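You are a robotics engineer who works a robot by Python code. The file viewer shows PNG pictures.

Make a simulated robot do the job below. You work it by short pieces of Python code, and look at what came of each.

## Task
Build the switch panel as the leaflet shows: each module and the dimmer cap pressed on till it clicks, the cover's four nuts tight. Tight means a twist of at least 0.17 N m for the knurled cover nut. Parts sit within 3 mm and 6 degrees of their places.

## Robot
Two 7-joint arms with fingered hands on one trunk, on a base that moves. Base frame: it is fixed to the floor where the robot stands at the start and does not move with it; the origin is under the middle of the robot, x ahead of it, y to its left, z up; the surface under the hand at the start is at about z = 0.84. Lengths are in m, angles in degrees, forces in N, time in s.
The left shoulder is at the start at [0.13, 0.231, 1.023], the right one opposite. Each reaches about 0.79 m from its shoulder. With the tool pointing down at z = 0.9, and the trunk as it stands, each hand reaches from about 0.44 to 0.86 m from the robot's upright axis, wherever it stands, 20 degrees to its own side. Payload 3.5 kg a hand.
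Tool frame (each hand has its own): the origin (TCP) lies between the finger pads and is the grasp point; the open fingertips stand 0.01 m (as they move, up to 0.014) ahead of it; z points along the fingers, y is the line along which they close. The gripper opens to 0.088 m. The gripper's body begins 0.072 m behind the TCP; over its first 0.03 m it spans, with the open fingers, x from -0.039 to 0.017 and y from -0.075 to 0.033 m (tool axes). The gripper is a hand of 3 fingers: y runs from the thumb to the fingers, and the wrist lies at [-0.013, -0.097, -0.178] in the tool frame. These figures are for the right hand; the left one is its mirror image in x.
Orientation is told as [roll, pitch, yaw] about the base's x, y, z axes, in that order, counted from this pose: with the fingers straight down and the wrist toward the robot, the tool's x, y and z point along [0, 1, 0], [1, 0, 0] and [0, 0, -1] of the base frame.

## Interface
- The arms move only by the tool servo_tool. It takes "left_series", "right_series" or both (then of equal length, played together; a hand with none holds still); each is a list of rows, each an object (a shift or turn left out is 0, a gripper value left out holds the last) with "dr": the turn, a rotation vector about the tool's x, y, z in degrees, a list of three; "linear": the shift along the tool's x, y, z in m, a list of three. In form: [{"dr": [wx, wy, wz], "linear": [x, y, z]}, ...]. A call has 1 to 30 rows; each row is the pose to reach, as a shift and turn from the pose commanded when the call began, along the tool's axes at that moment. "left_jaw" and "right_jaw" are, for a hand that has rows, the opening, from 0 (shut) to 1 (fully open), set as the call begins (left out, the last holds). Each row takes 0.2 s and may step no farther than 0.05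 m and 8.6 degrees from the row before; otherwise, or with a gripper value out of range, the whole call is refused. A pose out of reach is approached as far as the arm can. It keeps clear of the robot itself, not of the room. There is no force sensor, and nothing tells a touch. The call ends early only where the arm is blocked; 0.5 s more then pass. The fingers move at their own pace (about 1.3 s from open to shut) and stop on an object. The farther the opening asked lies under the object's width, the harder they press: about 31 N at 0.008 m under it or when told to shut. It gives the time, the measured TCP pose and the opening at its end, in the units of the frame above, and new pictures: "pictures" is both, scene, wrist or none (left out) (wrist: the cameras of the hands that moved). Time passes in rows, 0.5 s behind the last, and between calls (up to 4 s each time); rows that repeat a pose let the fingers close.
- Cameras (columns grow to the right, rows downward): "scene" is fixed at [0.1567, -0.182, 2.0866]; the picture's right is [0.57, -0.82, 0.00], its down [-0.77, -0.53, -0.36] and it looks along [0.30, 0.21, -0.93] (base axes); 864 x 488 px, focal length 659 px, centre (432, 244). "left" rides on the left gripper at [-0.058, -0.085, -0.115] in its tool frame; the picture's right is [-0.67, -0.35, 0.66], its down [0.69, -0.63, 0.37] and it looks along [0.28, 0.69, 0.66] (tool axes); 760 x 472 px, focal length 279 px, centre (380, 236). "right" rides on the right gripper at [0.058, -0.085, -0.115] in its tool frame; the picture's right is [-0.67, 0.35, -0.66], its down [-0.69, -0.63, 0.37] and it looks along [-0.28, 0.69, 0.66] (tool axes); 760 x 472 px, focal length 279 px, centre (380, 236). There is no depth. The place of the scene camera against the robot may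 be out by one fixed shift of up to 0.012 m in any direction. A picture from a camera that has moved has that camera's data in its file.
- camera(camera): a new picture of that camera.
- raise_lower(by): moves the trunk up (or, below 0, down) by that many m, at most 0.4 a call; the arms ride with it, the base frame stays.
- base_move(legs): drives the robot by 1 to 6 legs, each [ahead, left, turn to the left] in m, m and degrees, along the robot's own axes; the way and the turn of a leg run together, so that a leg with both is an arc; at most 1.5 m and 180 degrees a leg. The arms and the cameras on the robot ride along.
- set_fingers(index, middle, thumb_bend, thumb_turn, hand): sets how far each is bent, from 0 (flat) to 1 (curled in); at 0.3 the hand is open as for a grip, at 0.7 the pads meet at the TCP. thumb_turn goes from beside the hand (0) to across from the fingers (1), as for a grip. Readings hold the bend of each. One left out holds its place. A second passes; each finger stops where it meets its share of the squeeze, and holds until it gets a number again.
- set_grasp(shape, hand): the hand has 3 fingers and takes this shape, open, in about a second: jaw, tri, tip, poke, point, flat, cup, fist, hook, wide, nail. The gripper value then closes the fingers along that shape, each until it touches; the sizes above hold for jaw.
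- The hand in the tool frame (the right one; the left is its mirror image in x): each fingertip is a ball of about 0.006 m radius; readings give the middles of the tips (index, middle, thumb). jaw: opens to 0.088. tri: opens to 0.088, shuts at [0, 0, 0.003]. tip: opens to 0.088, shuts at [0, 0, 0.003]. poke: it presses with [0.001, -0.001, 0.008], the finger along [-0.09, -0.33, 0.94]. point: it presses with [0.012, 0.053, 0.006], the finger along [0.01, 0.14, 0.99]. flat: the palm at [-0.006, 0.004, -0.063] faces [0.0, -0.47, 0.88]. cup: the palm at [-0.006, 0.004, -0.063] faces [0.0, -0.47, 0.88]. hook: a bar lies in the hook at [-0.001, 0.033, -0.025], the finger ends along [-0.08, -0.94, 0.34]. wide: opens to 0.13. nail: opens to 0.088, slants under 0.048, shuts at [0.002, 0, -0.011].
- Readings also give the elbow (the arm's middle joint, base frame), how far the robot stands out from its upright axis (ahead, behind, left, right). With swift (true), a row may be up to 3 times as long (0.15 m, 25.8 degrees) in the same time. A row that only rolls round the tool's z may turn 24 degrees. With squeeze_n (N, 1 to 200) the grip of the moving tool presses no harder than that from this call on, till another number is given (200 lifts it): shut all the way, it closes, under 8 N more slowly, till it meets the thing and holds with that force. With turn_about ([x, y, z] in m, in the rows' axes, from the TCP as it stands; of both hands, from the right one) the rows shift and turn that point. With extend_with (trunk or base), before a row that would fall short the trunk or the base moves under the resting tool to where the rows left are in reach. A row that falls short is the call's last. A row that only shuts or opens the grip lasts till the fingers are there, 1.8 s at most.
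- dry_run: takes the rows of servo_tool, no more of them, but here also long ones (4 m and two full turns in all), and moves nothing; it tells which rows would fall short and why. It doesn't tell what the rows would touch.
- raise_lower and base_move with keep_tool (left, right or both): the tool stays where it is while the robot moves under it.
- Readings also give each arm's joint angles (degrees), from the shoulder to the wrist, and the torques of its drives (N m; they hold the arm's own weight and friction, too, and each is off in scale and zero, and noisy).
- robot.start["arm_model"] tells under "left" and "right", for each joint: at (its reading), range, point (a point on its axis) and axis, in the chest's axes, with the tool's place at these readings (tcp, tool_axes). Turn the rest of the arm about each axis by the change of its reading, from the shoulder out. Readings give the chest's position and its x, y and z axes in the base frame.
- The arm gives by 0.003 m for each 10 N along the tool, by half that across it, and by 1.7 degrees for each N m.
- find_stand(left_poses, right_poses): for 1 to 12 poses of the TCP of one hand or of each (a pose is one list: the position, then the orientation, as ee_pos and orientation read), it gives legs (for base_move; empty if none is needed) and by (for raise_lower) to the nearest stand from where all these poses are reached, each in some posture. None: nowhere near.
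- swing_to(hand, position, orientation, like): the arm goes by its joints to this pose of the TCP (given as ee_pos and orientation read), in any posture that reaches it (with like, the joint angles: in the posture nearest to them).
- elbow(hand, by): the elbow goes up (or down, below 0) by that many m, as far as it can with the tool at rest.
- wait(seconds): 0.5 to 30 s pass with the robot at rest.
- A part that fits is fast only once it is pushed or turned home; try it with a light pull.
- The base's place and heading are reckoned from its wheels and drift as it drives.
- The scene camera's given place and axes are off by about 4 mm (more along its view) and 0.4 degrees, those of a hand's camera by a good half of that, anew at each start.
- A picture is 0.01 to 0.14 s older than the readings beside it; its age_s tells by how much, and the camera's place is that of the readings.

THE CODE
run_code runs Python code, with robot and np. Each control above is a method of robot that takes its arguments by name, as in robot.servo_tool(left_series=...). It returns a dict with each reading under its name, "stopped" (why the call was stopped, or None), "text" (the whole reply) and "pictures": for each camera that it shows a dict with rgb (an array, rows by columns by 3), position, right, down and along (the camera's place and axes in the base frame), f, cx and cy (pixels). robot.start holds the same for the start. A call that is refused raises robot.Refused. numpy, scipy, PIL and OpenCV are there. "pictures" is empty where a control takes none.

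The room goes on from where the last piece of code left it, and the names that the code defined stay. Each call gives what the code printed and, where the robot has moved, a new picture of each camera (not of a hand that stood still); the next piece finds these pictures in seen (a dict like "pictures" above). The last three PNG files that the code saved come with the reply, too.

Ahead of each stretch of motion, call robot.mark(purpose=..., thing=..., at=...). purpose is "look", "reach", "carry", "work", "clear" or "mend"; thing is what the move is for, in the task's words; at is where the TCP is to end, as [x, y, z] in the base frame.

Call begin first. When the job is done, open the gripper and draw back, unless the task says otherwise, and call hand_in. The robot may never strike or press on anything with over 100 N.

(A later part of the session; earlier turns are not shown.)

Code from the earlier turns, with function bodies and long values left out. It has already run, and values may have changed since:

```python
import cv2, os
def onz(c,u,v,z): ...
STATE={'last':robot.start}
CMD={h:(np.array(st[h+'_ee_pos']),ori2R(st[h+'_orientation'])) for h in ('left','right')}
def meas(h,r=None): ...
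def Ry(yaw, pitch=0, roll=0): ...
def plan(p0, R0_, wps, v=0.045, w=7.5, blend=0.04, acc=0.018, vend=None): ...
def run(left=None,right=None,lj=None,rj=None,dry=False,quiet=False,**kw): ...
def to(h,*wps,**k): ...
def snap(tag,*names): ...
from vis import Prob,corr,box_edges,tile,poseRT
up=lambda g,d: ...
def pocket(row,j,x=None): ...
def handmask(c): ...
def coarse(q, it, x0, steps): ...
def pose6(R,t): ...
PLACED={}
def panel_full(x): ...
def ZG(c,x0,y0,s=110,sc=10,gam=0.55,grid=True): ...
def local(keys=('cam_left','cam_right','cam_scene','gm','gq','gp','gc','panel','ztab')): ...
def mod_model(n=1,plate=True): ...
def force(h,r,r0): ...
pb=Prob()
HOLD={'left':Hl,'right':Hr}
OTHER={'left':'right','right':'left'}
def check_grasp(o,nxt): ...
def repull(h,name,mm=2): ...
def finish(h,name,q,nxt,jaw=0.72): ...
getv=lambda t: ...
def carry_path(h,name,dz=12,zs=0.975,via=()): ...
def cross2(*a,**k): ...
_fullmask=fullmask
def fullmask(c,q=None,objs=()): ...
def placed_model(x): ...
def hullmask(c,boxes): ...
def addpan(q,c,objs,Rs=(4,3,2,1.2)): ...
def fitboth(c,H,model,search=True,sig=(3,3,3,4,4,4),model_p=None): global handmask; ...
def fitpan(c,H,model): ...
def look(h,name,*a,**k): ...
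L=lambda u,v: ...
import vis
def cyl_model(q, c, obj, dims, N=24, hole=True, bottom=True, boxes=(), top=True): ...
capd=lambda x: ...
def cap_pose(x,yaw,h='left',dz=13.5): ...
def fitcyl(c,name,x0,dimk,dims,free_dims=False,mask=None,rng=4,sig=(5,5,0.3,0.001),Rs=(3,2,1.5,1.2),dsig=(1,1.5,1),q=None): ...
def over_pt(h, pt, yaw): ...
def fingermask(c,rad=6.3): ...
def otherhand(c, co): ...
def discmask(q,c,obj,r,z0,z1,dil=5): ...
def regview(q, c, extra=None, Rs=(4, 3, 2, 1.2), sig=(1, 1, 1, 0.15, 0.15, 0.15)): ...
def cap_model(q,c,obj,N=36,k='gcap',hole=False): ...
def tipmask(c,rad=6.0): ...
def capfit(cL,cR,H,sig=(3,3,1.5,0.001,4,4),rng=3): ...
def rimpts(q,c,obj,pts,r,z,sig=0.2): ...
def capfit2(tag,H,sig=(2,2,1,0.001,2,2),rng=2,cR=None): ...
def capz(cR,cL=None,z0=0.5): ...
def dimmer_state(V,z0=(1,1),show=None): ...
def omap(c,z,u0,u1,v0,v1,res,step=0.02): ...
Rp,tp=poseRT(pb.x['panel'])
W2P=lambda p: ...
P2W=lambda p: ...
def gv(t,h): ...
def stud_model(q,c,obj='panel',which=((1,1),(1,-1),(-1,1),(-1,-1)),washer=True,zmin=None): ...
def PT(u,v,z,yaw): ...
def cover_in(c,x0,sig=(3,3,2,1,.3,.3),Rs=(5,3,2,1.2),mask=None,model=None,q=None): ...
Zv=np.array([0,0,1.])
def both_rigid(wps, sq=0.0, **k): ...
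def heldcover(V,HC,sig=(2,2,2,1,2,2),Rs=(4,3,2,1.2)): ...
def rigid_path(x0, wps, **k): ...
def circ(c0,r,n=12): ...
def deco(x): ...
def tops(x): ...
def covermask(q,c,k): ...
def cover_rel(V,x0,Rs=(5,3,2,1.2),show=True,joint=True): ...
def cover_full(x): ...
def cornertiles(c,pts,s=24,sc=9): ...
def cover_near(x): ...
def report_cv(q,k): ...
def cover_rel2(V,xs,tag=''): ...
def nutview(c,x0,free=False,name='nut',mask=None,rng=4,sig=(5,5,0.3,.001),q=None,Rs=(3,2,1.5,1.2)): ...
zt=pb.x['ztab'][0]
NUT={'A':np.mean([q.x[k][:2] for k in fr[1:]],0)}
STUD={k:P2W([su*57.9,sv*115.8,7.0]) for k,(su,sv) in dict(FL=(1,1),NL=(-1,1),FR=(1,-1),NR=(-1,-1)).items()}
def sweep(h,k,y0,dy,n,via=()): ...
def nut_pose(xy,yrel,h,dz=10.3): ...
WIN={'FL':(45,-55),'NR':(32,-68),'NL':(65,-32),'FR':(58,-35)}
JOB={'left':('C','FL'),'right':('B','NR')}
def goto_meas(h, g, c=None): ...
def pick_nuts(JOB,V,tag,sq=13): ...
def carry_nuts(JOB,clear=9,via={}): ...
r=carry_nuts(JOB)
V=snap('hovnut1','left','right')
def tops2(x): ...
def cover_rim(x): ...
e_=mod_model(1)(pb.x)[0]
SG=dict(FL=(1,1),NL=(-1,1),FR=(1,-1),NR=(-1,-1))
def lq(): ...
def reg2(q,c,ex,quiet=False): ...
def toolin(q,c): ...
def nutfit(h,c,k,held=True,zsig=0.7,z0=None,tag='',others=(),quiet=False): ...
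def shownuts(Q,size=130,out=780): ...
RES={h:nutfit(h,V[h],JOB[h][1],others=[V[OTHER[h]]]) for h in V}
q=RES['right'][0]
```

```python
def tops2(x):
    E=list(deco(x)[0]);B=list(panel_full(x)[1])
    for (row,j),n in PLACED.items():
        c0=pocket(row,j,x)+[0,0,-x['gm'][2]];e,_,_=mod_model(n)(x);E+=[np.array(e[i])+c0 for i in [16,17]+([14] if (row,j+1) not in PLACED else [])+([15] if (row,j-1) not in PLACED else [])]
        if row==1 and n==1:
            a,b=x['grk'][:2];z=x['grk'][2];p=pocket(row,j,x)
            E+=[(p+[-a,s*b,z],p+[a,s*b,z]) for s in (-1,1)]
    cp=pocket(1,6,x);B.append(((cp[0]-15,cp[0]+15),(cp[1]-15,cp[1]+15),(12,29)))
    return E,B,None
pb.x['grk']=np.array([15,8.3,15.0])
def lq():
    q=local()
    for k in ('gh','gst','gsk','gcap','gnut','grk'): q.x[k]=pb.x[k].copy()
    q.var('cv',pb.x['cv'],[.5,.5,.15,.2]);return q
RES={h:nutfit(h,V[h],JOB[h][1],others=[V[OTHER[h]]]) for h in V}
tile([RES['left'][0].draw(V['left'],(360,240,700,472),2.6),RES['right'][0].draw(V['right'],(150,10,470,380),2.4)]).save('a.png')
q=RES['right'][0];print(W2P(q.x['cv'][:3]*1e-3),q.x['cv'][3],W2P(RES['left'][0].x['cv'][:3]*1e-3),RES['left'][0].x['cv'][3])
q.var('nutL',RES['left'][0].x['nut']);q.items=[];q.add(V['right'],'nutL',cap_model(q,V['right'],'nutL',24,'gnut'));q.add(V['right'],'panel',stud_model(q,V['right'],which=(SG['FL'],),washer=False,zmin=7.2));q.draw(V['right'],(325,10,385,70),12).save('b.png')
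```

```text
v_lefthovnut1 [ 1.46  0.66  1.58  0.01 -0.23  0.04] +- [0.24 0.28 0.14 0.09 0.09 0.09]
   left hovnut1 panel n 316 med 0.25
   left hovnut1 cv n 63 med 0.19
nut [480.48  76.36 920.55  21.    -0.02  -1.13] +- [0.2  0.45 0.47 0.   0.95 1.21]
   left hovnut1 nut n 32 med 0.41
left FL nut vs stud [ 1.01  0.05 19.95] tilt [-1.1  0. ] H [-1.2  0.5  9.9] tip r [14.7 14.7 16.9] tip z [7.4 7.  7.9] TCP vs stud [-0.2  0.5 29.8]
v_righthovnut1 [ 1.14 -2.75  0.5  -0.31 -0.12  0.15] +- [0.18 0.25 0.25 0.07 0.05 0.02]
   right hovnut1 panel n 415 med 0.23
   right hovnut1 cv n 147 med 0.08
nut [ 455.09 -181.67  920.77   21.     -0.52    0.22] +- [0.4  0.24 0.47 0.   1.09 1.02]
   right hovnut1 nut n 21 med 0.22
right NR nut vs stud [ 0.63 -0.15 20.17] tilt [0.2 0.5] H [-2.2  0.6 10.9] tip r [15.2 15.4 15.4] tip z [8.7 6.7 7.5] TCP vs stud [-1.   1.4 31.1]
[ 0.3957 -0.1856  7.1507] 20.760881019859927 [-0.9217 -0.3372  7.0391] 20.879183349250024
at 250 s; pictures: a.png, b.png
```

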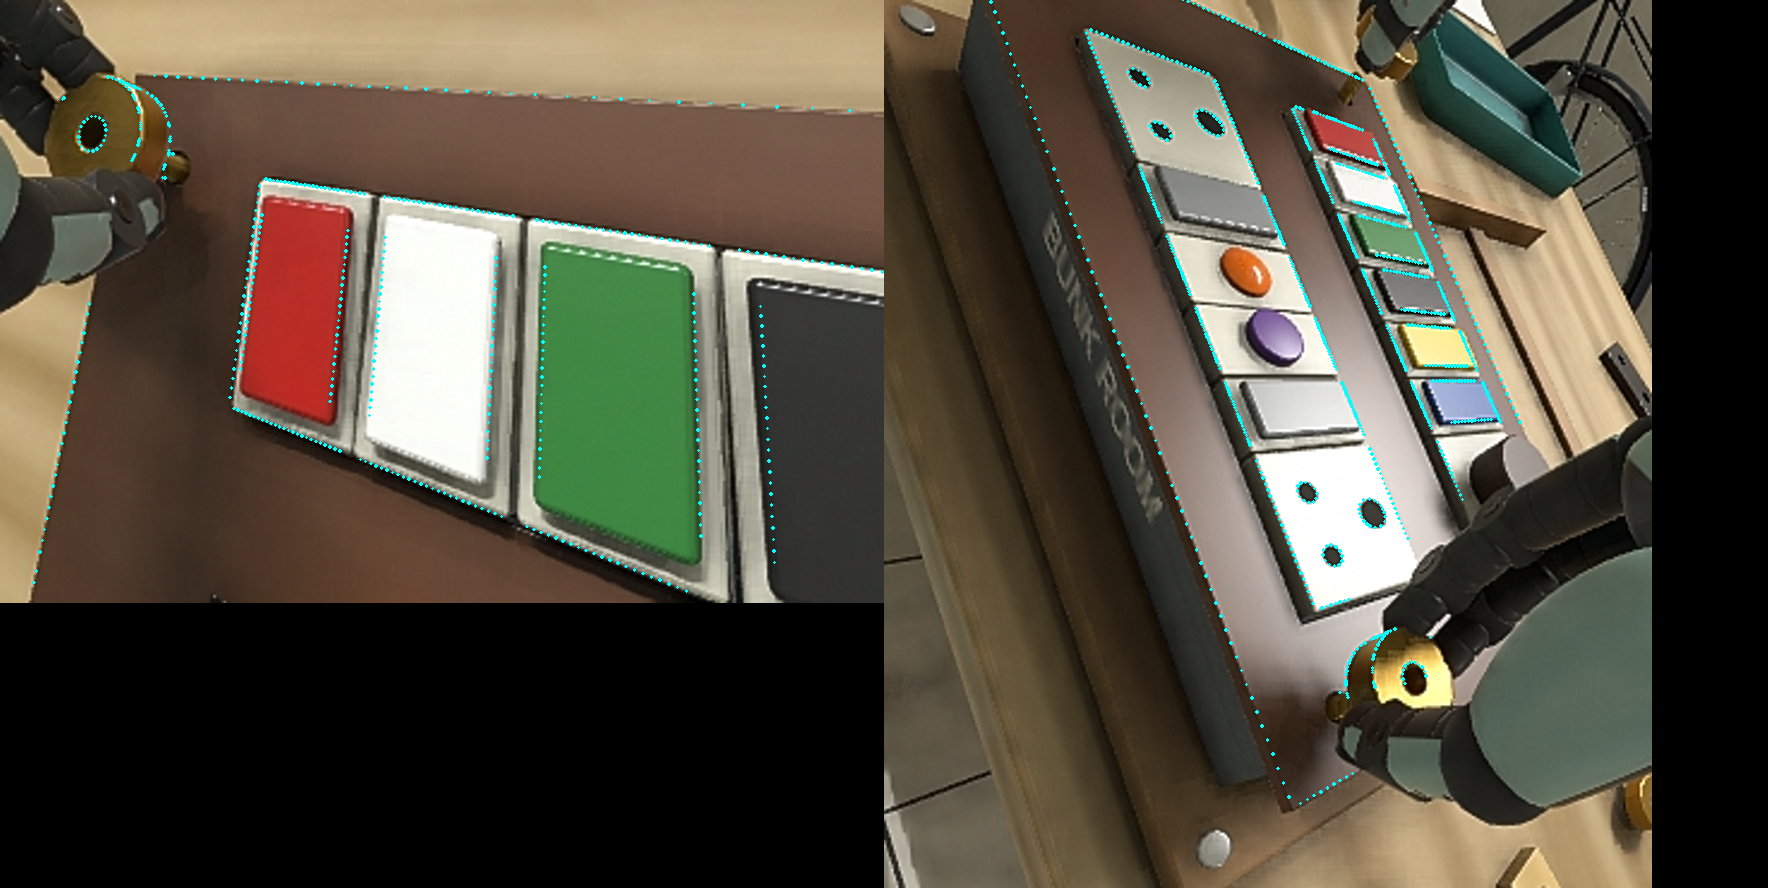

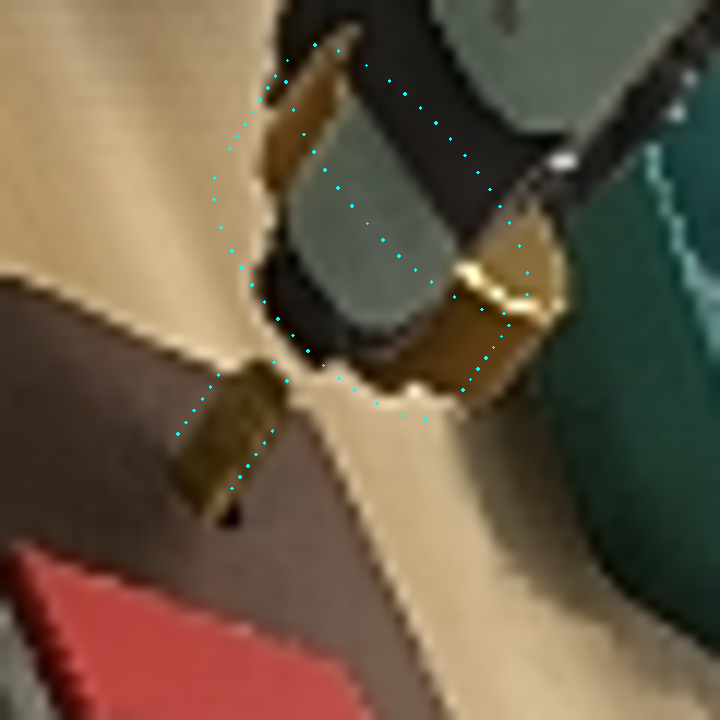

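```python
r0=STATE['last'];D={'left':np.array([0.9,-0.7,20.7]),'right':np.array([0.9,-0.05,20.0])}
HOLD['left']=(RES['left'][2][0],np.array([-1.7,-0.2,9.2])*1e-3);HOLD['right']=RES['right'][2]
def lower_nuts(D,z1=13.0,z2=8.7):
    a={}
    for h in D:
        p,R=CMD[h];p1=p+Rp@(np.array([0,0,z1])-D[h])*1e-3;a[h]=plan(p,R,[(p1,R)],acc=0.004,vend=0.002,v=0.004)+plan(p1,R,[(p1-Zv*(z1-z2)*1e-3,R)],acc=0.002,vend=0.002,v=0.002)
    return run(**a)
r=lower_nuts(D);print(r['left_fingertips'],r['right_fingertips'])
for h in D: force(h,r,r0)
V=snap('onnut1','left','right')
RES={h:nutfit(h,V[h],JOB[h][1],others=[V[OTHER[h]]],quiet=True) for h in V};shownuts([(RES[h][0],V[h]) for h in V])
ZG(V['right'],325,10,60,12,0.7).save('b.png')
```

```text
left t 252.1 pos [0.4767 0.0765 0.9192] ori [0.1, 0.0, 66.2] w 0.0154 err mm [-1.4  0.9 -1. ] q [131.2, 24.4, -92.4, 74.6, 127.5, -123.7, 162.3]
right t 252.1 pos [ 0.4517 -0.1817  0.9236] ori [0.3, -0.1, 53.0] w 0.0176 err mm [-0.6 -0.5  2.9] q [89.6, 106.1, -57.2, 130.7, 114.7, -62.4, 37.4]
left joints allow a turn about the tool's z of: [180.0, -20.0]
right joints allow a turn about the tool's z of: [80.0, -70.0]
[[-0.0049, 0.0146, 0.0022], [0.009, 0.0111, 0.003], [0.0, -0.0164, 0.0021]] [[0.0049, 0.0127, 0.0021], [-0.0102, 0.0142, 0.0041], [0.0002, -0.0149, 0.0028]]
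force by hand N [-1.1 -2.4  0.5] dtau [ 0.5  -1.29  0.78  0.7   0.24  0.22 -0.02]
force by hand N [-0.2 -0.6 -5. ] dtau [-2.12 -0.36 -1.57  0.67  0.07 -0.49  0.  ]
left FL nut vs stud [-0.01  0.44  9.55] tilt [-0.8 -0.3] H [-1.8  0.1  8.6] tip r [15.  15.4 16.5] tip z [6.2 5.6 6.7] TCP vs stud [-1.3  1.6 18.2]
right NR nut vs stud [ 0.13  0.31 13.11] tilt [-2.2  0.5] H [-3.1  1.  10.1] tip r [14.2 15.2 16. ] tip z [7.9 5.4 7.9] TCP vs stud [-2.3  2.4 23.3]
at 252 s; pictures: scene, right, left, a.png, b.png
```

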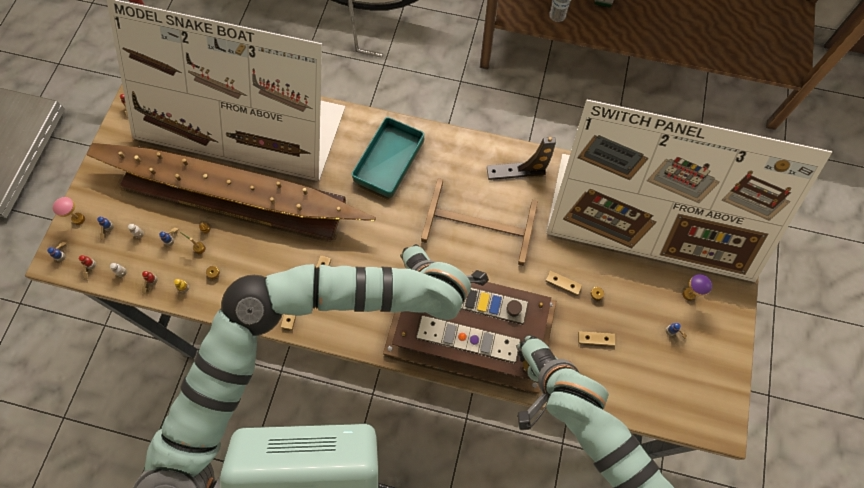

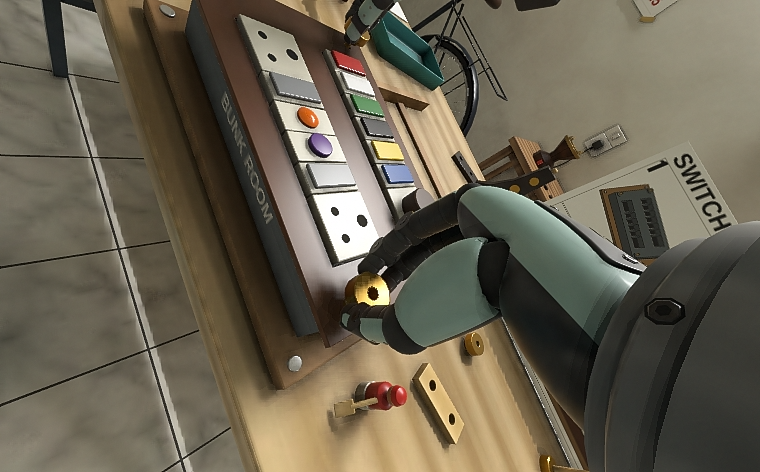

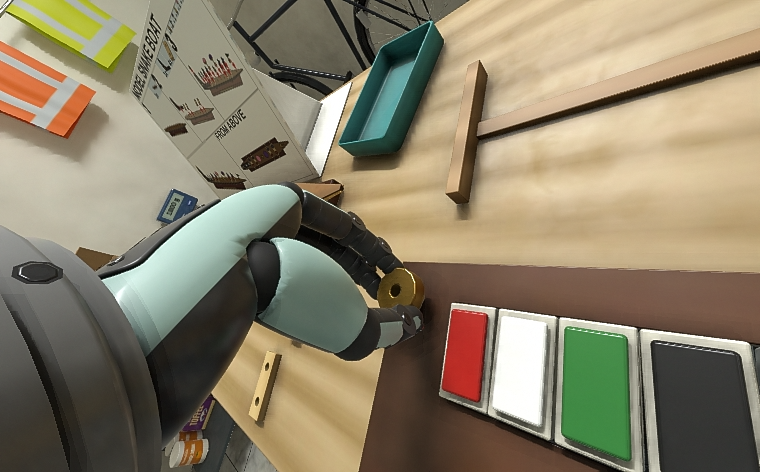

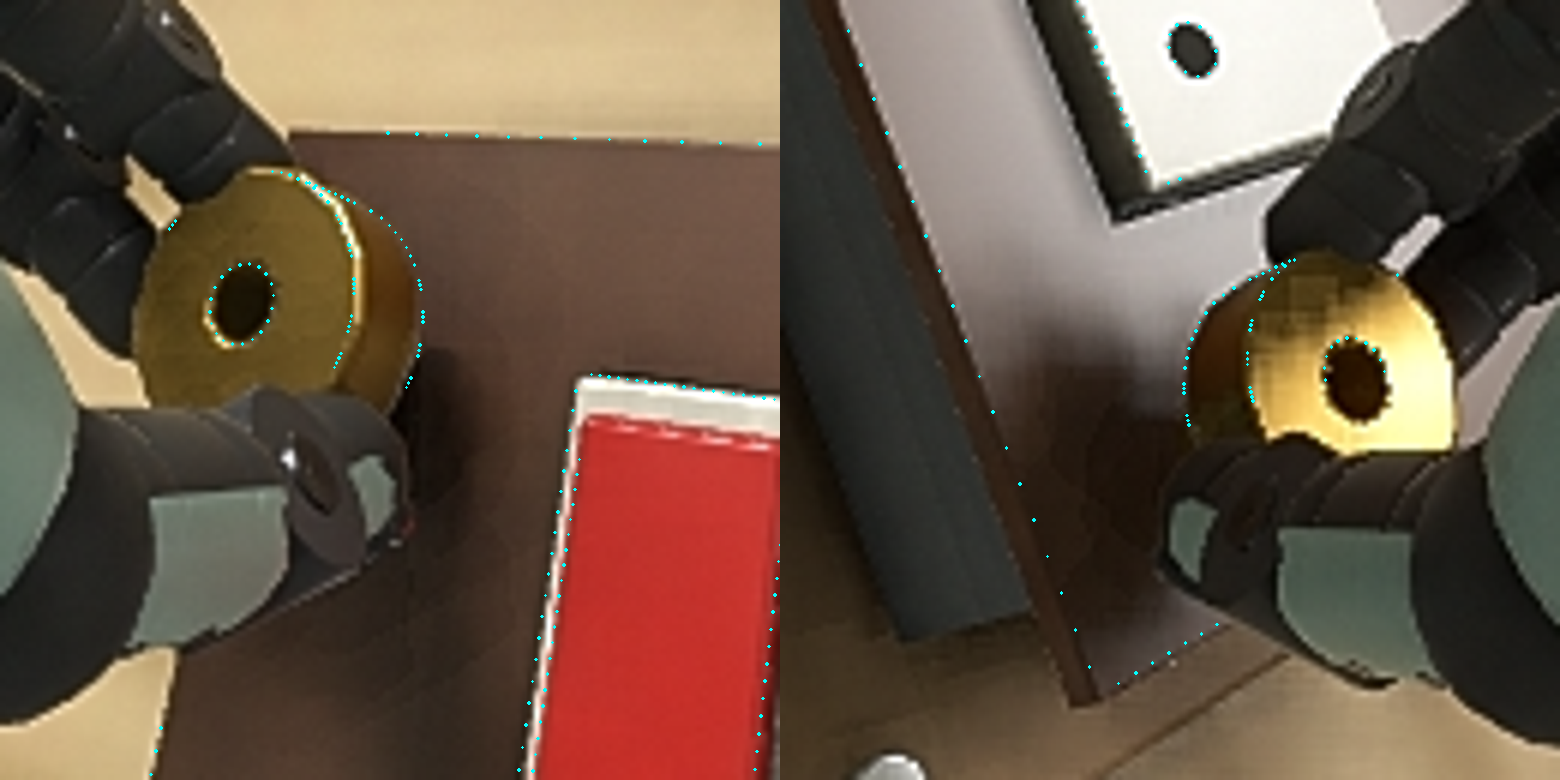

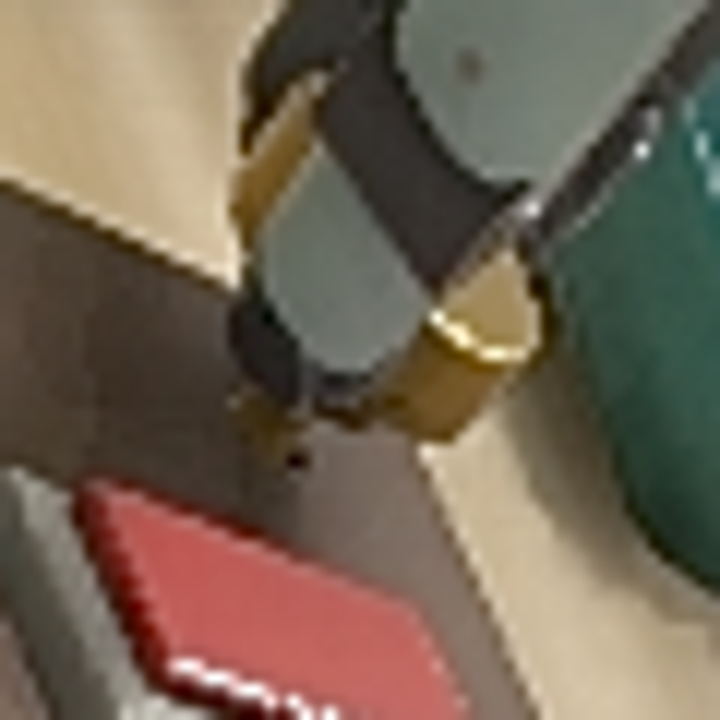

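```python
def tops2(x):
    E=list(deco(x)[0]);B=list(panel_full(x)[1])
    for (row,j),n in PLACED.items():
        c0=pocket(row,j,x)+[0,0,-x['gm'][2]];e,_,_=mod_model(n)(x);E+=[np.array(e[i])+c0 for i in [16,17,14,15]]
    cp=pocket(1,6,x);B.append(((cp[0]-15,cp[0]+15),(cp[1]-15,cp[1]+15),(12,29)))
    return E,B,None
out=[]
for t in ('hovnut1','onnut1'):
    c=gv(t,'right');q,d,Hn,_=nutfit('right',c,'NR',others=[gv(t,'left')]);out.append((q,c))
    if t=='hovnut1':
        q.items=[];q.var('st',np.r_[STUD['NR']*1e3,21],[2,2,.1,.001]);q.add(c,'st',lambda x:(circ([0,0,0],3.95,12),[],None),mask=discmask(q,c,'nut',12.3,0,10,3)|tipmask(c));q.fit(['st'],(2,1.5));print('hole vs stud',Rp.T@(q.x['st'][:3]-STUD['NR']*1e3),'cover',W2P(q.x['cv'][:3]*1e-3),q.x['cv'][3])
        q.add(c,'panel',stud_model(q,c,which=(SG['NR'],),washer=False,zmin=7.2));q.add(c,'nut',cap_model(q,c,'nut',24,'gnut',True))
q,c=out[1];its=q.items;q.items=[it for it in its if it['obj']=='nut']
for z in (11.5,12.3):
    x0=q.x['nut'].copy();x0[2]=STUD['NR'][2]*1e3+z;q.var('nut',x0,[3,3,.05,.001,2,2]);q.solve(['nut']);q.fit(['nut'],(2,1.2));R,t=poseRT(q.x['nut']);print(z,(Rp.T@(t-STUD['NR'])*1e3).round(2),np.degrees(Rp.T@R[:,2])[:2].round(1));q.report()
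q.items[0]['mask']=None
tile([q_.draw(c_,(325,262,395,332),12) for q_,c_ in out]).save('a.png')
```

```text
v_righthovnut1 [ 0.67 -2.43  0.98 -0.11 -0.02  0.1 ] +- [0.15 0.15 0.18 0.05 0.04 0.02]
   right hovnut1 panel n 583 med 0.19
   right hovnut1 cv n 150 med 0.08
nut [ 455.41 -181.18  920.22   21.     -0.47    0.12] +- [0.4  0.24 0.46 0.   1.09 1.02]
   right hovnut1 nut n 21 med 0.22
right NR nut vs stud [ 1.11  0.19 19.62] tilt [0.1 0.5] H [-2.3  0.7 11. ] tip r [15.1 15.4 15.4] tip z [8.9 6.8 7.6] TCP vs stud [-0.6  1.7 30.7]
hole vs stud [-0.2913  0.0147  0.0003] cover [0.3495 0.2297 7.314 ] 20.80615959563133
v_rightonnut1 [-0.44 -2.71  0.35 -0.23 -0.11  0.08] +- [0.15 0.15 0.18 0.05 0.04 0.02]
   right onnut1 panel n 561 med 0.18
   right onnut1 cv n 136 med 0.1
nut [ 454.71 -181.07  913.32   21.     -0.43   -2.21] +- [0.41 0.25 0.48 0.   1.14 1.09]
   right onnut1 nut n 21 med 0.22
right NR nut vs stud [ 0.49  0.55 12.72] tilt [-2.2  0.4] H [-3.1  1.  10.2] tip r [14.2 15.2 16. ] tip z [7.9 5.5 7.9] TCP vs stud [-2.   2.7 22.9]
11.5 [ 1.88  0.64 11.5 ] [-3.6  0.4]
   right onnut1 nut n 22 med 0.23
12.3 [ 1.26  0.65 12.3 ] [-3.7  0.2]
   right onnut1 nut n 21 med 0.18
at 252 s; pictures: a.png
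```

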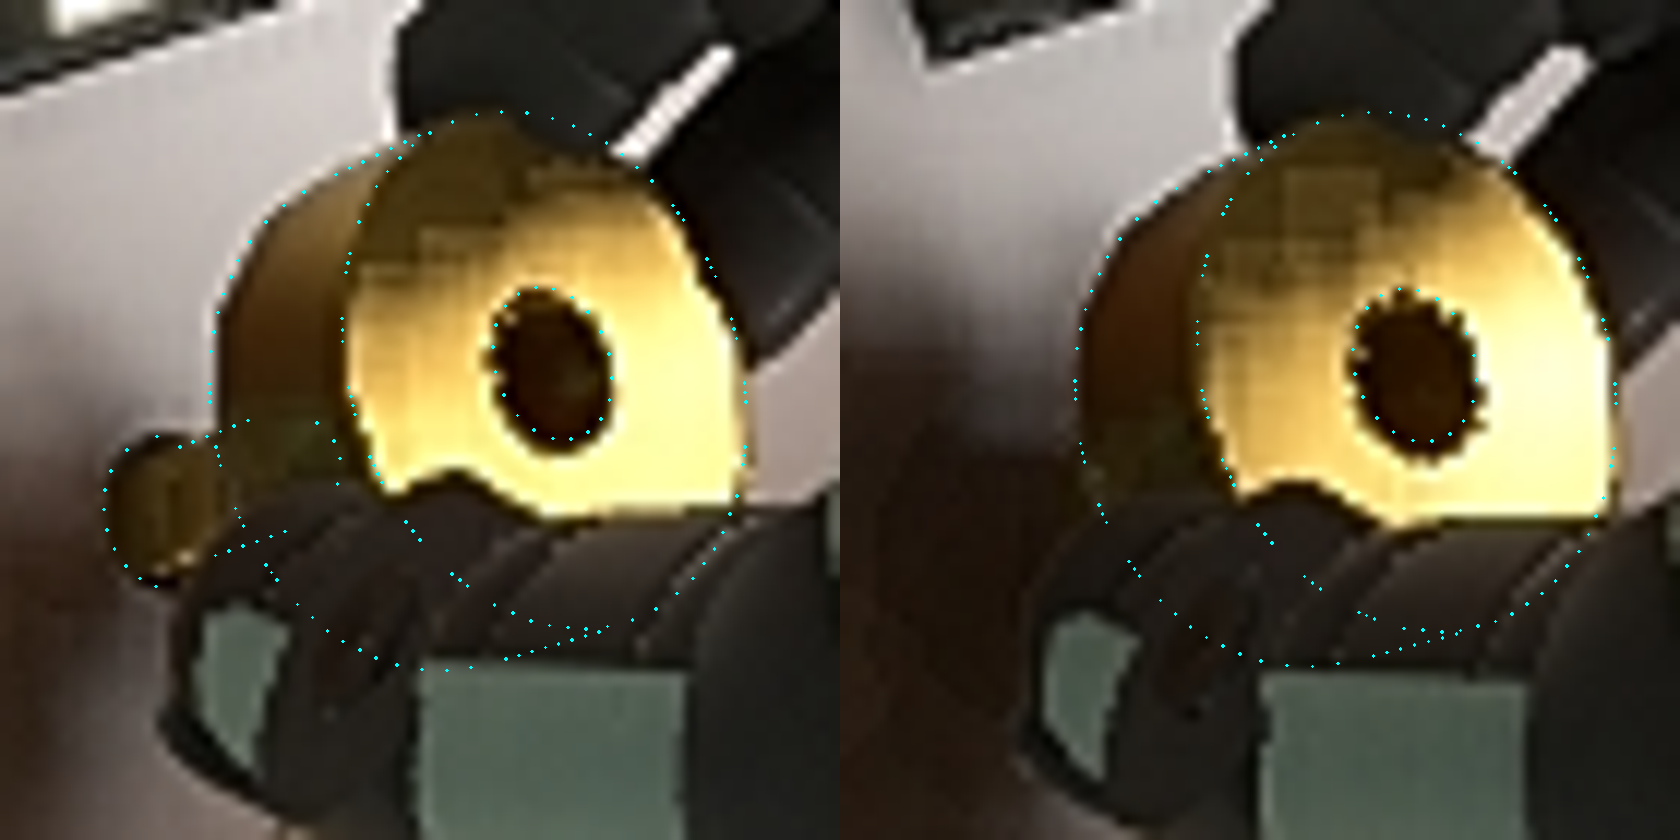

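```python
r1=STATE['last']
p,R=CMD['right'];sh=Rp@np.array([-1.3,-0.4,0])*1e-3
pr=[(p+Zv*0.003+sh*0.3,R),(p+Zv*0.005+sh,R),(p+Zv*0.005+sh,R),(p+Zv*0.0035+sh,R),(p+Zv*0.002+sh,R),(p+Zv*0.001+sh,R)]
pl=to('left',up(CMD['left'],-0.004),acc=0.001,vend=0.001,v=0.001)
r=run(left=pl,right=pr);print(r['left_fingertips'],r['right_fingertips'])
for h in D: force(h,r,r0)
for h in D: HOLD[h]=RES[h][2]
V=snap('onnut1b','left','right')
RES={h:nutfit(h,V[h],JOB[h][1],others=[V[OTHER[h]]],quiet=True) for h in V};shownuts([(RES[h][0],V[h]) for h in V])
```

```text
left t 253.8 pos [0.4783 0.0765 0.916 ] ori [0.1, 0.0, 66.2] w 0.0147 err mm [ 0.2  0.9 -0.2] q [130.9, 24.4, -92.5, 74.8, 127.1, -123.4, 162.4]
right t 253.8 pos [ 0.4515 -0.1807  0.9234] ori [0.3, 0.0, 53.1] w 0.0175 err mm [0.3 1.3 1.7] q [89.5, 106.3, -57.1, 130.8, 114.9, -62.3, 37.2]
left joints allow a turn about the tool's z of: [180.0, -20.0]
right joints allow a turn about the tool's z of: [80.0, -70.0]
[[-0.0043, 0.0151, 0.0033], [0.0099, 0.0112, 0.004], [-0.0004, -0.0152, 0.0018]] [[0.0054, 0.0125, 0.0036], [-0.0088, 0.0134, 0.002], [0.0002, -0.0149, 0.0028]]
force by hand N [ 0.5 -3.  -0.9] dtau [-0.17 -1.95  0.73  0.49  0.22  0.38 -0.03]
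force by hand N [ 0.8 -1.5 -4.3] dtau [-2.13 -0.04 -1.46 -0.23 -0.01 -0.56 -0.03]
left FL nut vs stud [-0.3   1.46  6.91] tilt [-0.5 -1.1] H [-1.3  0.4  8.3] tip r [15.1 15.6 15.5] tip z [4.8 4.1 6.7] TCP vs stud [-1.5  2.1 15.2]
right NR nut vs stud [-0.9   0.64 13.45] tilt [-1.2  0.2] H [-2.7  0.5  9.6] tip r [14.5 14.4 15.6] tip z [5.9 7.3 7. ] TCP vs stud [-2.8  2.7 23. ]
at 254 s; pictures: scene, left, a.png
```

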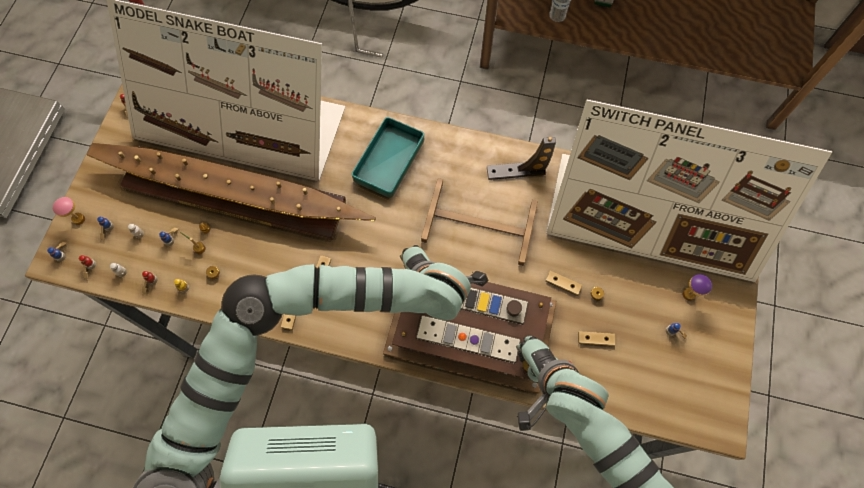

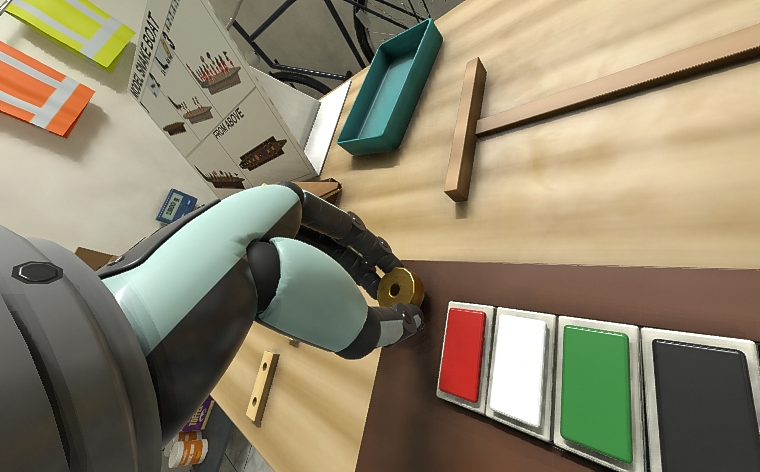

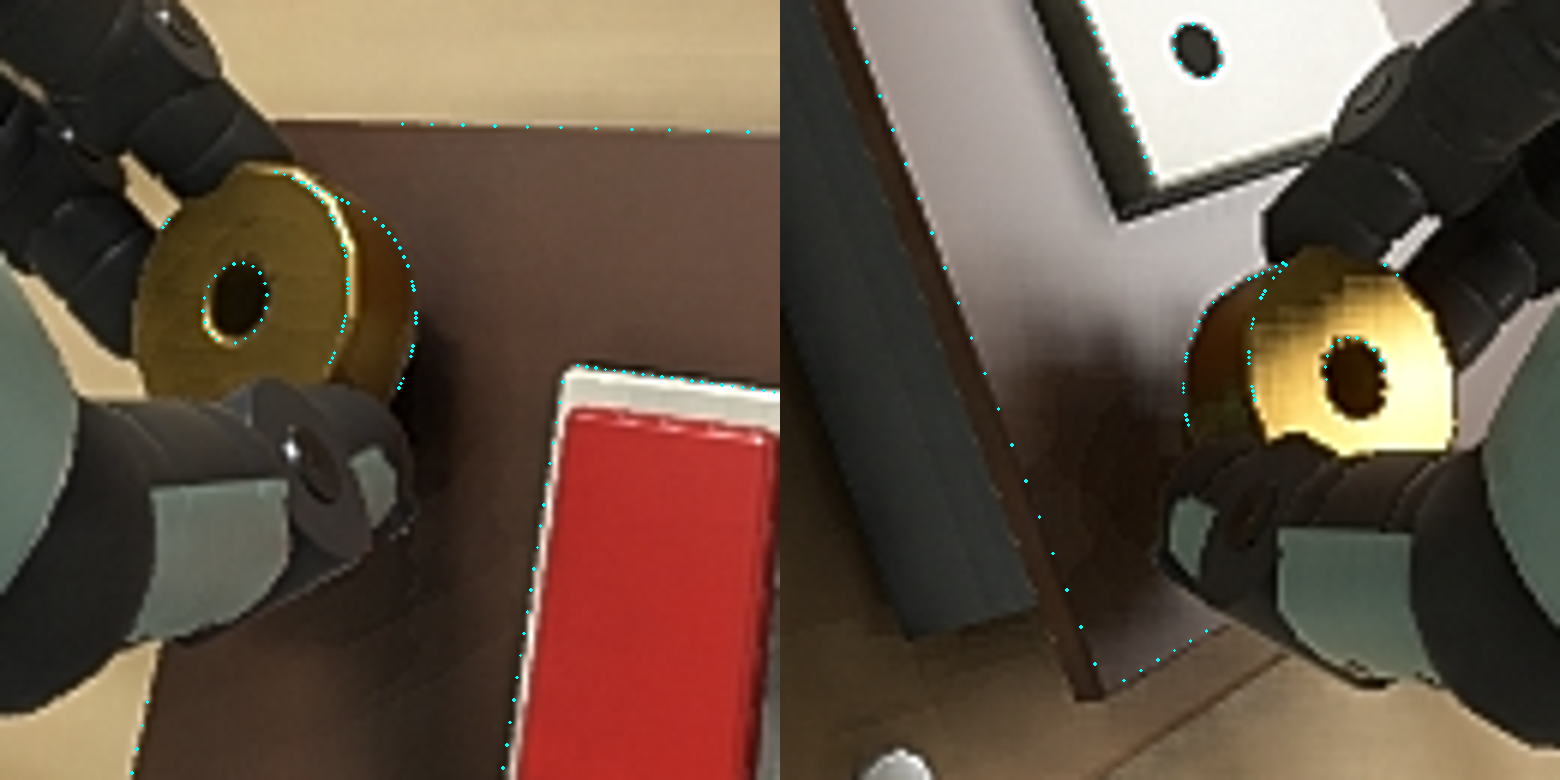

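```python
p,R=CMD['right'];sh=Rp@np.array([-2.0,-0.9,0])*1e-3
pr=[(p+Zv*0.001+sh*t,R) for t in (0.25,0.5,0.75,1.0)]
pl=[up(CMD['left'],-0.001*t) for t in (1,2,3,3.5)]
r=run(left=pl,right=pr);print(r['left_fingertips'],r['right_fingertips'])
for h in D: force(h,r,r0)
for h in D: HOLD[h]=RES[h][2]
V=snap('onnut1c','left','right')
RES={h:nutfit(h,V[h],JOB[h][1],others=[V[OTHER[h]]],quiet=True) for h in V};shownuts([(RES[h][0],V[h]) for h in V])
ZG(V['right'],325,10,60,12,0.7).save('b.png')
```

```text
left t 255.1 pos [0.4785 0.0767 0.9156] ori [0.0, -0.1, 66.2] w 0.0148 err mm [0.4 1.1 2.9] q [130.8, 24.1, -92.6, 74.6, 126.8, -123.2, 162.3]
right t 255.1 pos [ 0.45   -0.1832  0.9237] ori [0.2, -0.1, 53.0] w 0.0176 err mm [0.4 0.4 1. ] q [89.3, 106.7, -57.1, 131.0, 115.0, -62.1, 36.9]
left joints allow a turn about the tool's z of: [180.0, -20.0]
right joints allow a turn about the tool's z of: [80.0, -70.0]
[[-0.0043, 0.0151, 0.0033], [0.0104, 0.0112, 0.0025], [0.0004, -0.0147, 0.0013]] [[0.0054, 0.0125, 0.0036], [-0.0088, 0.0134, 0.002], [0.0002, -0.0149, 0.0028]]
force by hand N [ 2.2 -3.7 -8.7] dtau [-3.67 -3.55 -0.59  1.52  0.65  1.06  0.01]
force by hand N [-0.8 -0.8 -2.8] dtau [-1.45 -0.54 -0.81  0.39  0.18 -0.39  0.03]
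left FL nut vs stud [0.02 2.21 5.65] tilt [-0.9 -0.9] H [-0.7  0.9  7.9] tip r [14.7 15.2 15.5] tip z [4.3 5.2 6.9] TCP vs stud [-1.1  2.1 13.5]
right NR nut vs stud [-3.18 -0.75 13.88] tilt [-1.9  0.4] H [-2.6  0.3  9.3] tip r [14.6 14.7 15.3] tip z [5.5 6.8 6.9] TCP vs stud [-4.8  1.3 23.1]
at 255 s; pictures: scene, a.png, b.png
```

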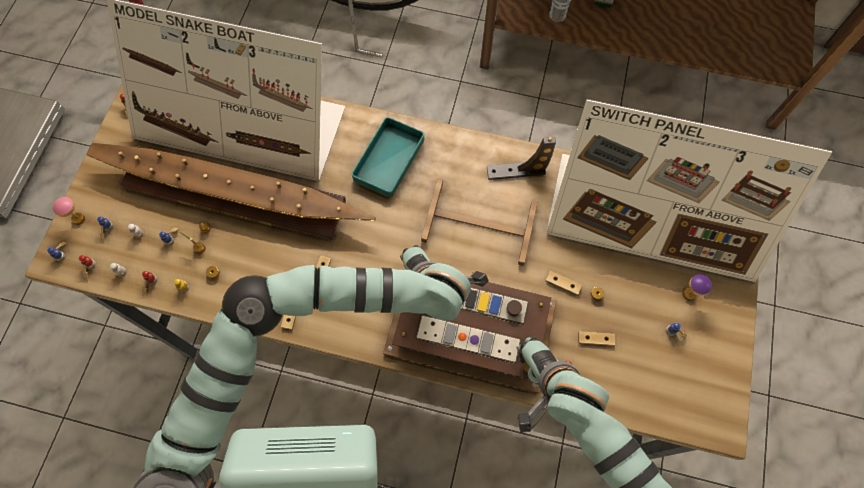

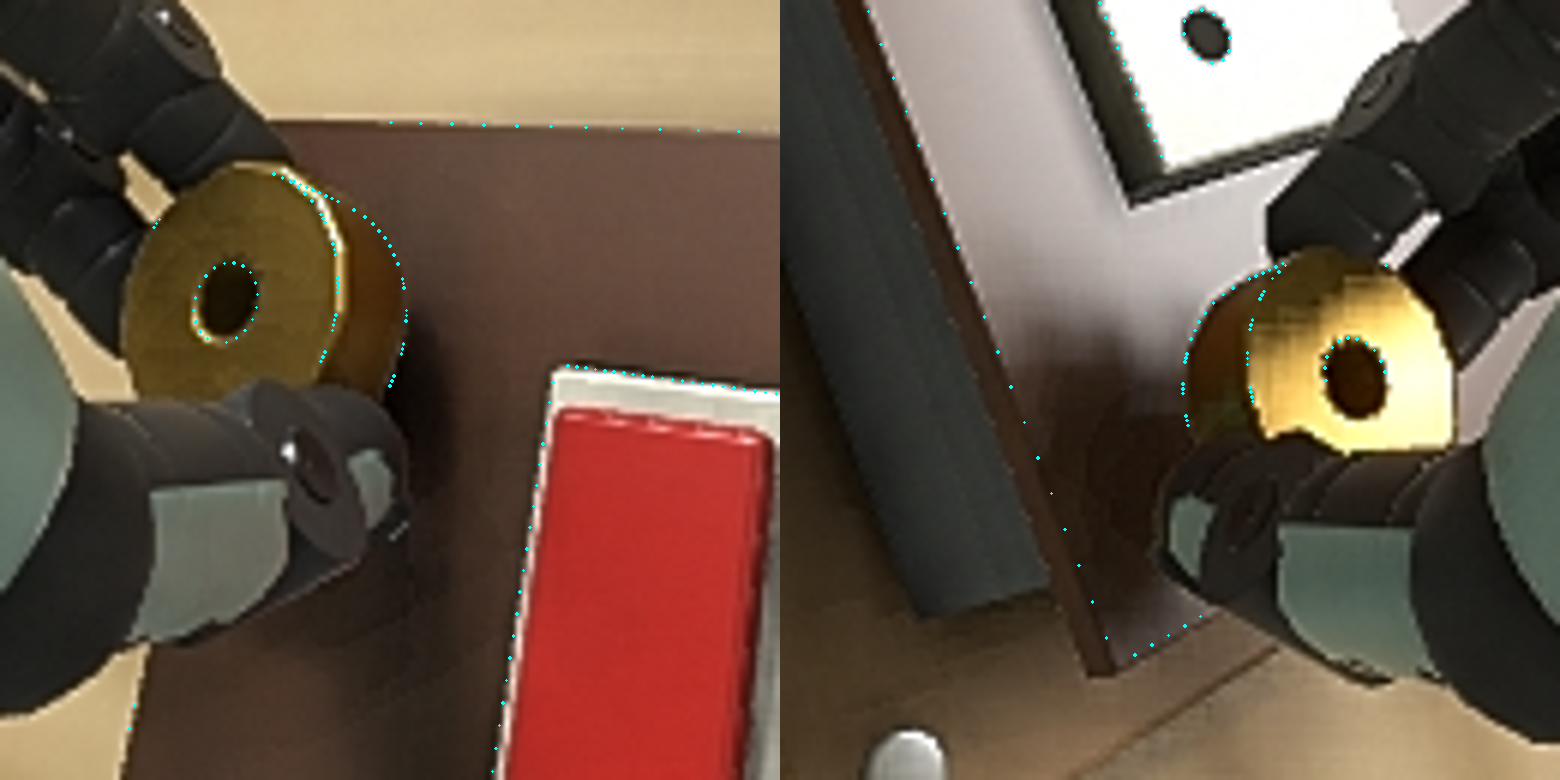

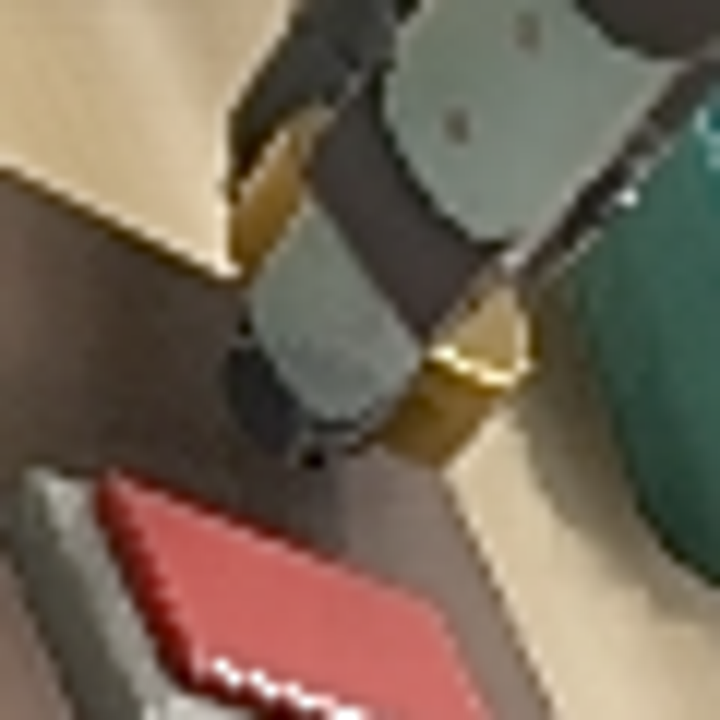

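```python
def holecentre(c,uv,rad=9):
    g=cv2.resize(c['rgb'].astype(np.float32).sum(2)[int(uv[1])-14:int(uv[1])+15,int(uv[0])-14:int(uv[0])+15],None,fx=8,fy=8,interpolation=cv2.INTER_CUBIC)
    yy,xx=np.mgrid[:g.shape[0],:g.shape[1]];x=int(uv[0])-14+(xx+.5)/8;y=int(uv[1])-14+(yy+.5)/8;rr=np.hypot(x-uv[0],y-uv[1])
    lo=np.median(g[rr<2.5]);hi=np.percentile(g[(rr>8.5)&(rr<11)],20);m=((g<(lo+hi)/2)&(rr<rad)).astype(np.uint8)
    n,lab=cv2.connectedComponents(m);m=lab==lab[np.unravel_index(np.argmin(rr),rr.shape)]
    cn=max(cv2.findContours(m.astype(np.uint8),cv2.RETR_EXTERNAL,cv2.CHAIN_APPROX_NONE)[0],key=len);(cx_,cy_),(a,b),an=cv2.fitEllipse(cn)
    return int(uv[0])-14+(cx_+.5)/8,int(uv[1])-14+(cy_+.5)/8,a/8,b/8
for h,k,ts in (('right','NR',('hovnut1','onnut1','onnut1b','onnut1c')),('left','FL',('hovnut1','onnut1','onnut1b','onnut1c'))):
    for t in ts:
        c=gv(t,h);q=lq();q.var('nut',RES[h][0].x['nut']);ex=np.zeros((472,760),np.uint8);cv2.circle(ex,(365 if h=='right' else 400,295),34,1,-1);reg2(q,c,(ex>0)|otherhand(c,gv(t,OTHER[h])),True)
        u,v,a,b=holecentre(c,(372,292) if h=='right' else (395,290));cc=q.cam(c)
        print(h,t,'px %.2f %.2f axes %.1f %.1f'%(u,v,a,b),[(z,(Rp.T@(onz(cc,u,v,STUD[k][2]+(z+9.6)*1e-3)-STUD[k])*1e3)[:2].round(2).tolist()) for z in ((12,13.5) if h=='right' else (6,8))],'cam',W2P(cc['position']).round(1),'raw',W2P(pb.cam(c)['position']).round(1))
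c=gv('clnut1','right');print(holecentre(c,(372,292)),holecentre(gv('clnut1','left'),(395,290)))
q=RES['right'][0];cR=V['right'];ims=[]
for z in (5,6.5,8):
    q.var('nutL',np.r_[STUD['FL']*1e3+[0,0,z],21]);q.items=[];q.add(cR,'nutL',cap_model(q,cR,'nutL',24,'gnut'));ims.append(q.draw(cR,(335,15,375,55),14))
tile(ims,3).save('a.png')
```

```text
right hovnut1 px 370.94 293.11 axes 9.6 13.7 [(12, [8.22, -0.69]), (13.5, [6.87, -0.59])] cam [-161.6 -107.8  152.8] raw [-163.2 -109.9  152.1]
right onnut1 px 372.96 293.46 axes 10.0 13.6 [(12, [1.14, 0.11]), (13.5, [-0.23, 0.22])] cam [-163.2 -106.8  144.8] raw [-163.6 -109.5  144.3]
right onnut1b px 372.68 293.09 axes 10.0 13.5 [(12, [0.43, 0.36]), (13.5, [-0.94, 0.47])] cam [-164.  -106.8  144.9] raw [-164.4 -108.3  144.2]
right onnut1c px 372.79 293.18 axes 10.2 13.5 [(12, [-1.47, -1.07]), (13.5, [-2.85, -0.95])] cam [-166.  -108.1  145.1] raw [-166.9 -109.9  144.5]
left hovnut1 px 395.67 290.85 axes 9.2 12.4 [(6, [3.68, 13.26]), (8, [3.36, 11.51])] cam [ 41.2  17.5 150.3] raw [ 41.6  17.9 151.4]
left onnut1 px 395.58 290.39 axes 9.3 12.6 [(6, [0.56, 4.92]), (8, [0.26, 3.22])] cam [ 40.1  19.8 141. ] raw [ 39.9  19.6 139.3]
left onnut1b px 394.96 289.81 axes 9.0 12.4 [(6, [0.28, 2.15]), (8, [-0.04, 0.39])] cam [ 40.4  19.5 134.4] raw [ 40.4  19.8 136. ]
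left onnut1c px 393.16 289.70 axes 9.0 12.5 [(6, [0.32, 1.98]), (8, [0.01, 0.22])] cam [ 40.9  20.1 133.3] raw [ 40.5  20.  135. ]
(370.5679750442505, 293.10603618621826, 9.0479154586792, 12.730056762695312) (394.6269817352295, 291.3710050582886, 8.814026832580566, 12.472492218017578)
at 255 s; pictures: a.png
```

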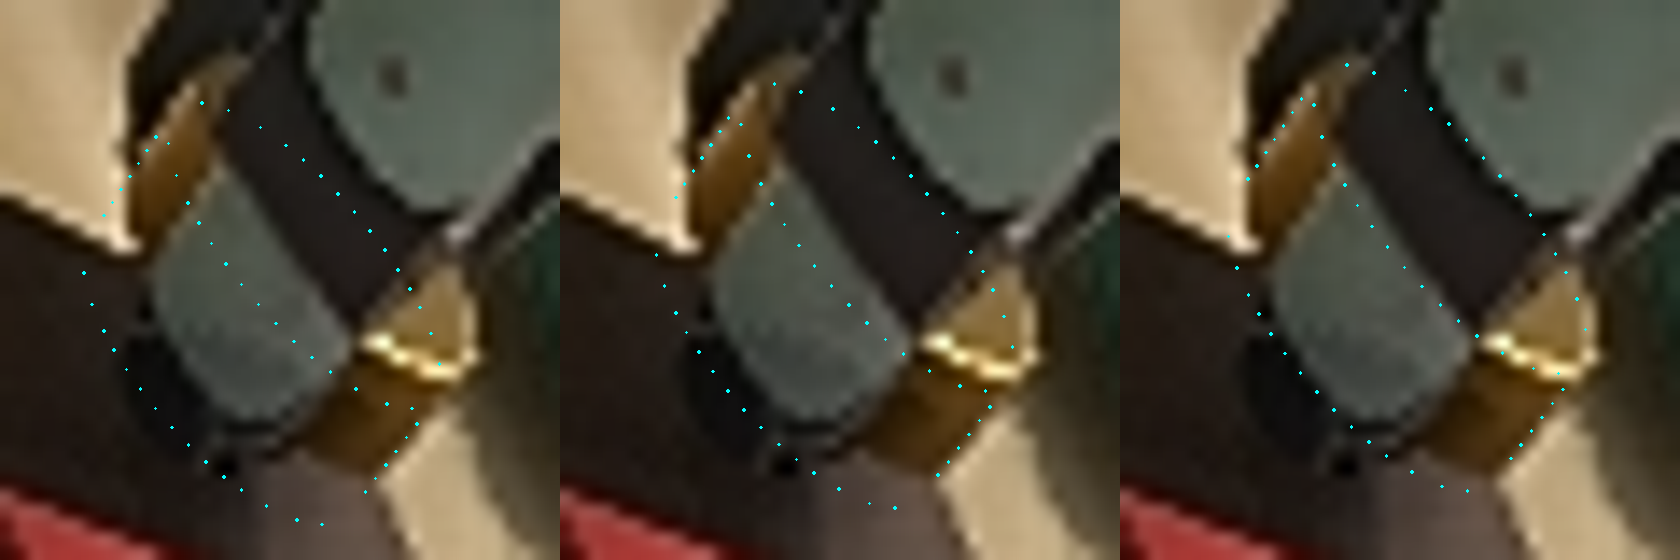

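```python
def holeoff(h,c,k,z,co=None):
    q=lq();ex=np.zeros((472,760),np.uint8);cv2.circle(ex,(365 if h=='right' else 400,295),34,1,-1);ex=ex>0
    if co is not None: ex|=otherhand(c,co)
    reg2(q,c,ex,True);cc=q.cam(c);u,v,a,b=holecentre(c,(372,292) if h=='right' else (395,290))
    f=lambda z:(Rp.T@(onz(cc,u,v,STUD[k][2]+(z+9.6)*1e-3)-STUD[k])*1e3)[:2]
    o=f(z);s=f(z+1)-o;zz=z-(o@s)/(s@s);p2,R2=toolin(q,c)
    print(h,k,'px %.1f %.1f'%(u,v),'offset at z=%.1f'%z,o.round(2),'| nearest the axis at z=%.2f'%zz,f(zz).round(2),'| TCP vs stud',(Rp.T@(p2-STUD[k])*1e3).round(1));return o,zz,f(zz),q
p,R=CMD['right'];S_=lambda u,v,z:(p+Rp@np.array([u,v,z])*1e-3,R)
pr=[S_(0.3,0.6,-0.5),S_(0.6,1.2,-0.7),S_(1.0,1.3,-0.7),S_(1.4,1.3,-0.7),S_(1.8,1.3,-0.7)]
r=run(left=[up(CMD['left'],0.001),up(CMD['left'],0.002)],right=pr)
for h in D: force(h,r,r0)
V=snap('onnut1d','left','right');o=holeoff('right',V['right'],'NR',12,V['left']);o=holeoff('left',V['left'],'FL',8.3)
```

```text
left t 256.4 pos [0.4784 0.0767 0.916 ] ori [0.0, -0.1, 66.2] w 0.0148 err mm [0.3 1.1 1.3] q [130.8, 24.2, -92.6, 74.5, 126.9, -123.3, 162.3]
right t 256.4 pos [ 0.4497 -0.1814  0.9233] ori [0.2, 0.0, 53.0] w 0.0164 err mm [-1.2  0.3  1.3] q [89.4, 106.2, -57.0, 130.8, 114.9, -62.5, 37.3]
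left joints allow a turn about the tool's z of: [190.0, -20.0]
right joints allow a turn about the tool's z of: [80.0, -70.0]
force by hand N [ 1.5 -4.3 -4.5] dtau [-1.57 -3.17  0.31  1.08  0.43  0.82  0.05]
force by hand N [ 1.3  1.1 -4.1] dtau [-0.81 -1.23 -1.18  0.12 -0.1  -0.3   0.03]
right NR px 372.8 293.2 offset at z=12.0 [-0.28 -0.05] | nearest the axis at z=11.70 [-0.01 -0.07] | TCP vs stud [-3.6  2.3 23.1]
left FL px 393.7 289.8 offset at z=8.3 [-0.14  1.12] | nearest the axis at z=9.51 [-0.33  0.06] | TCP vs stud [-1.3  3.  14.2]
at 256 s; pictures: scene
```

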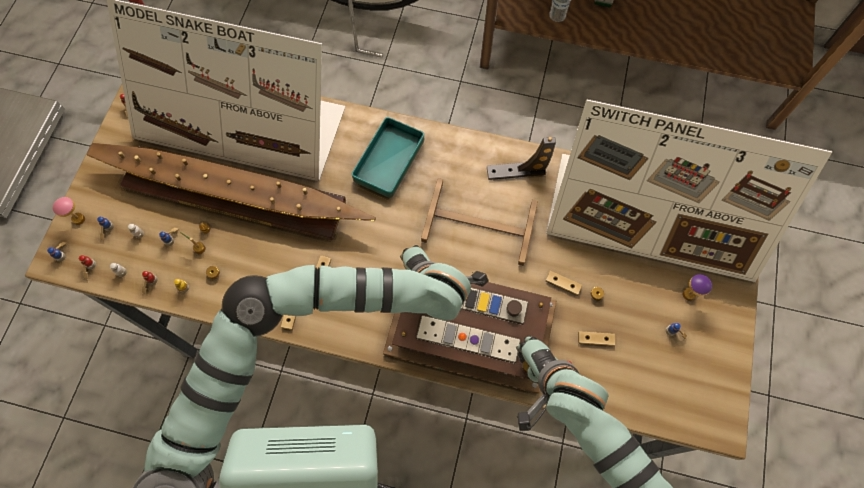

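```python
p,R=CMD['right']
pr=[S_(0.5*i,-0.03*i,-min(i,2)*0.25) for i in range(1,9)]
r=run(right=pr);force('right',r,r0)
V=snap('onnut1e','left','right');o=holeoff('right',V['right'],'NR',12,V['left'])
sc=snap('sc258','scene')['scene']
tile([ZG(V['right'],325,255,80,9,0.5),ZG(sc,505,330,60,12,0.7)]).save('a.png')
```

```text
right t 259.1 pos [ 0.4547 -0.1813  0.9202] ori [0.3, 0.0, 53.0] w 0.0168 err mm [ 0.  -0.8 -1.3] q [89.1, 105.6, -57.2, 129.9, 114.5, -62.3, 36.9]
right joints allow a turn about the tool's z of: [80.0, -70.0]
force by hand N [ 2.8  0.3 -0.3] dtau [ 0.11 -0.57  0.06 -1.33 -0.29 -0.13 -0.07]
right NR px 372.2 294.3 offset at z=12.0 [ 1.81 -2.95] | nearest the axis at z=14.27 [-0.23 -2.78] | TCP vs stud [ 0.9 -0.3 21.3]
at 259 s; pictures: scene, right, a.png
```

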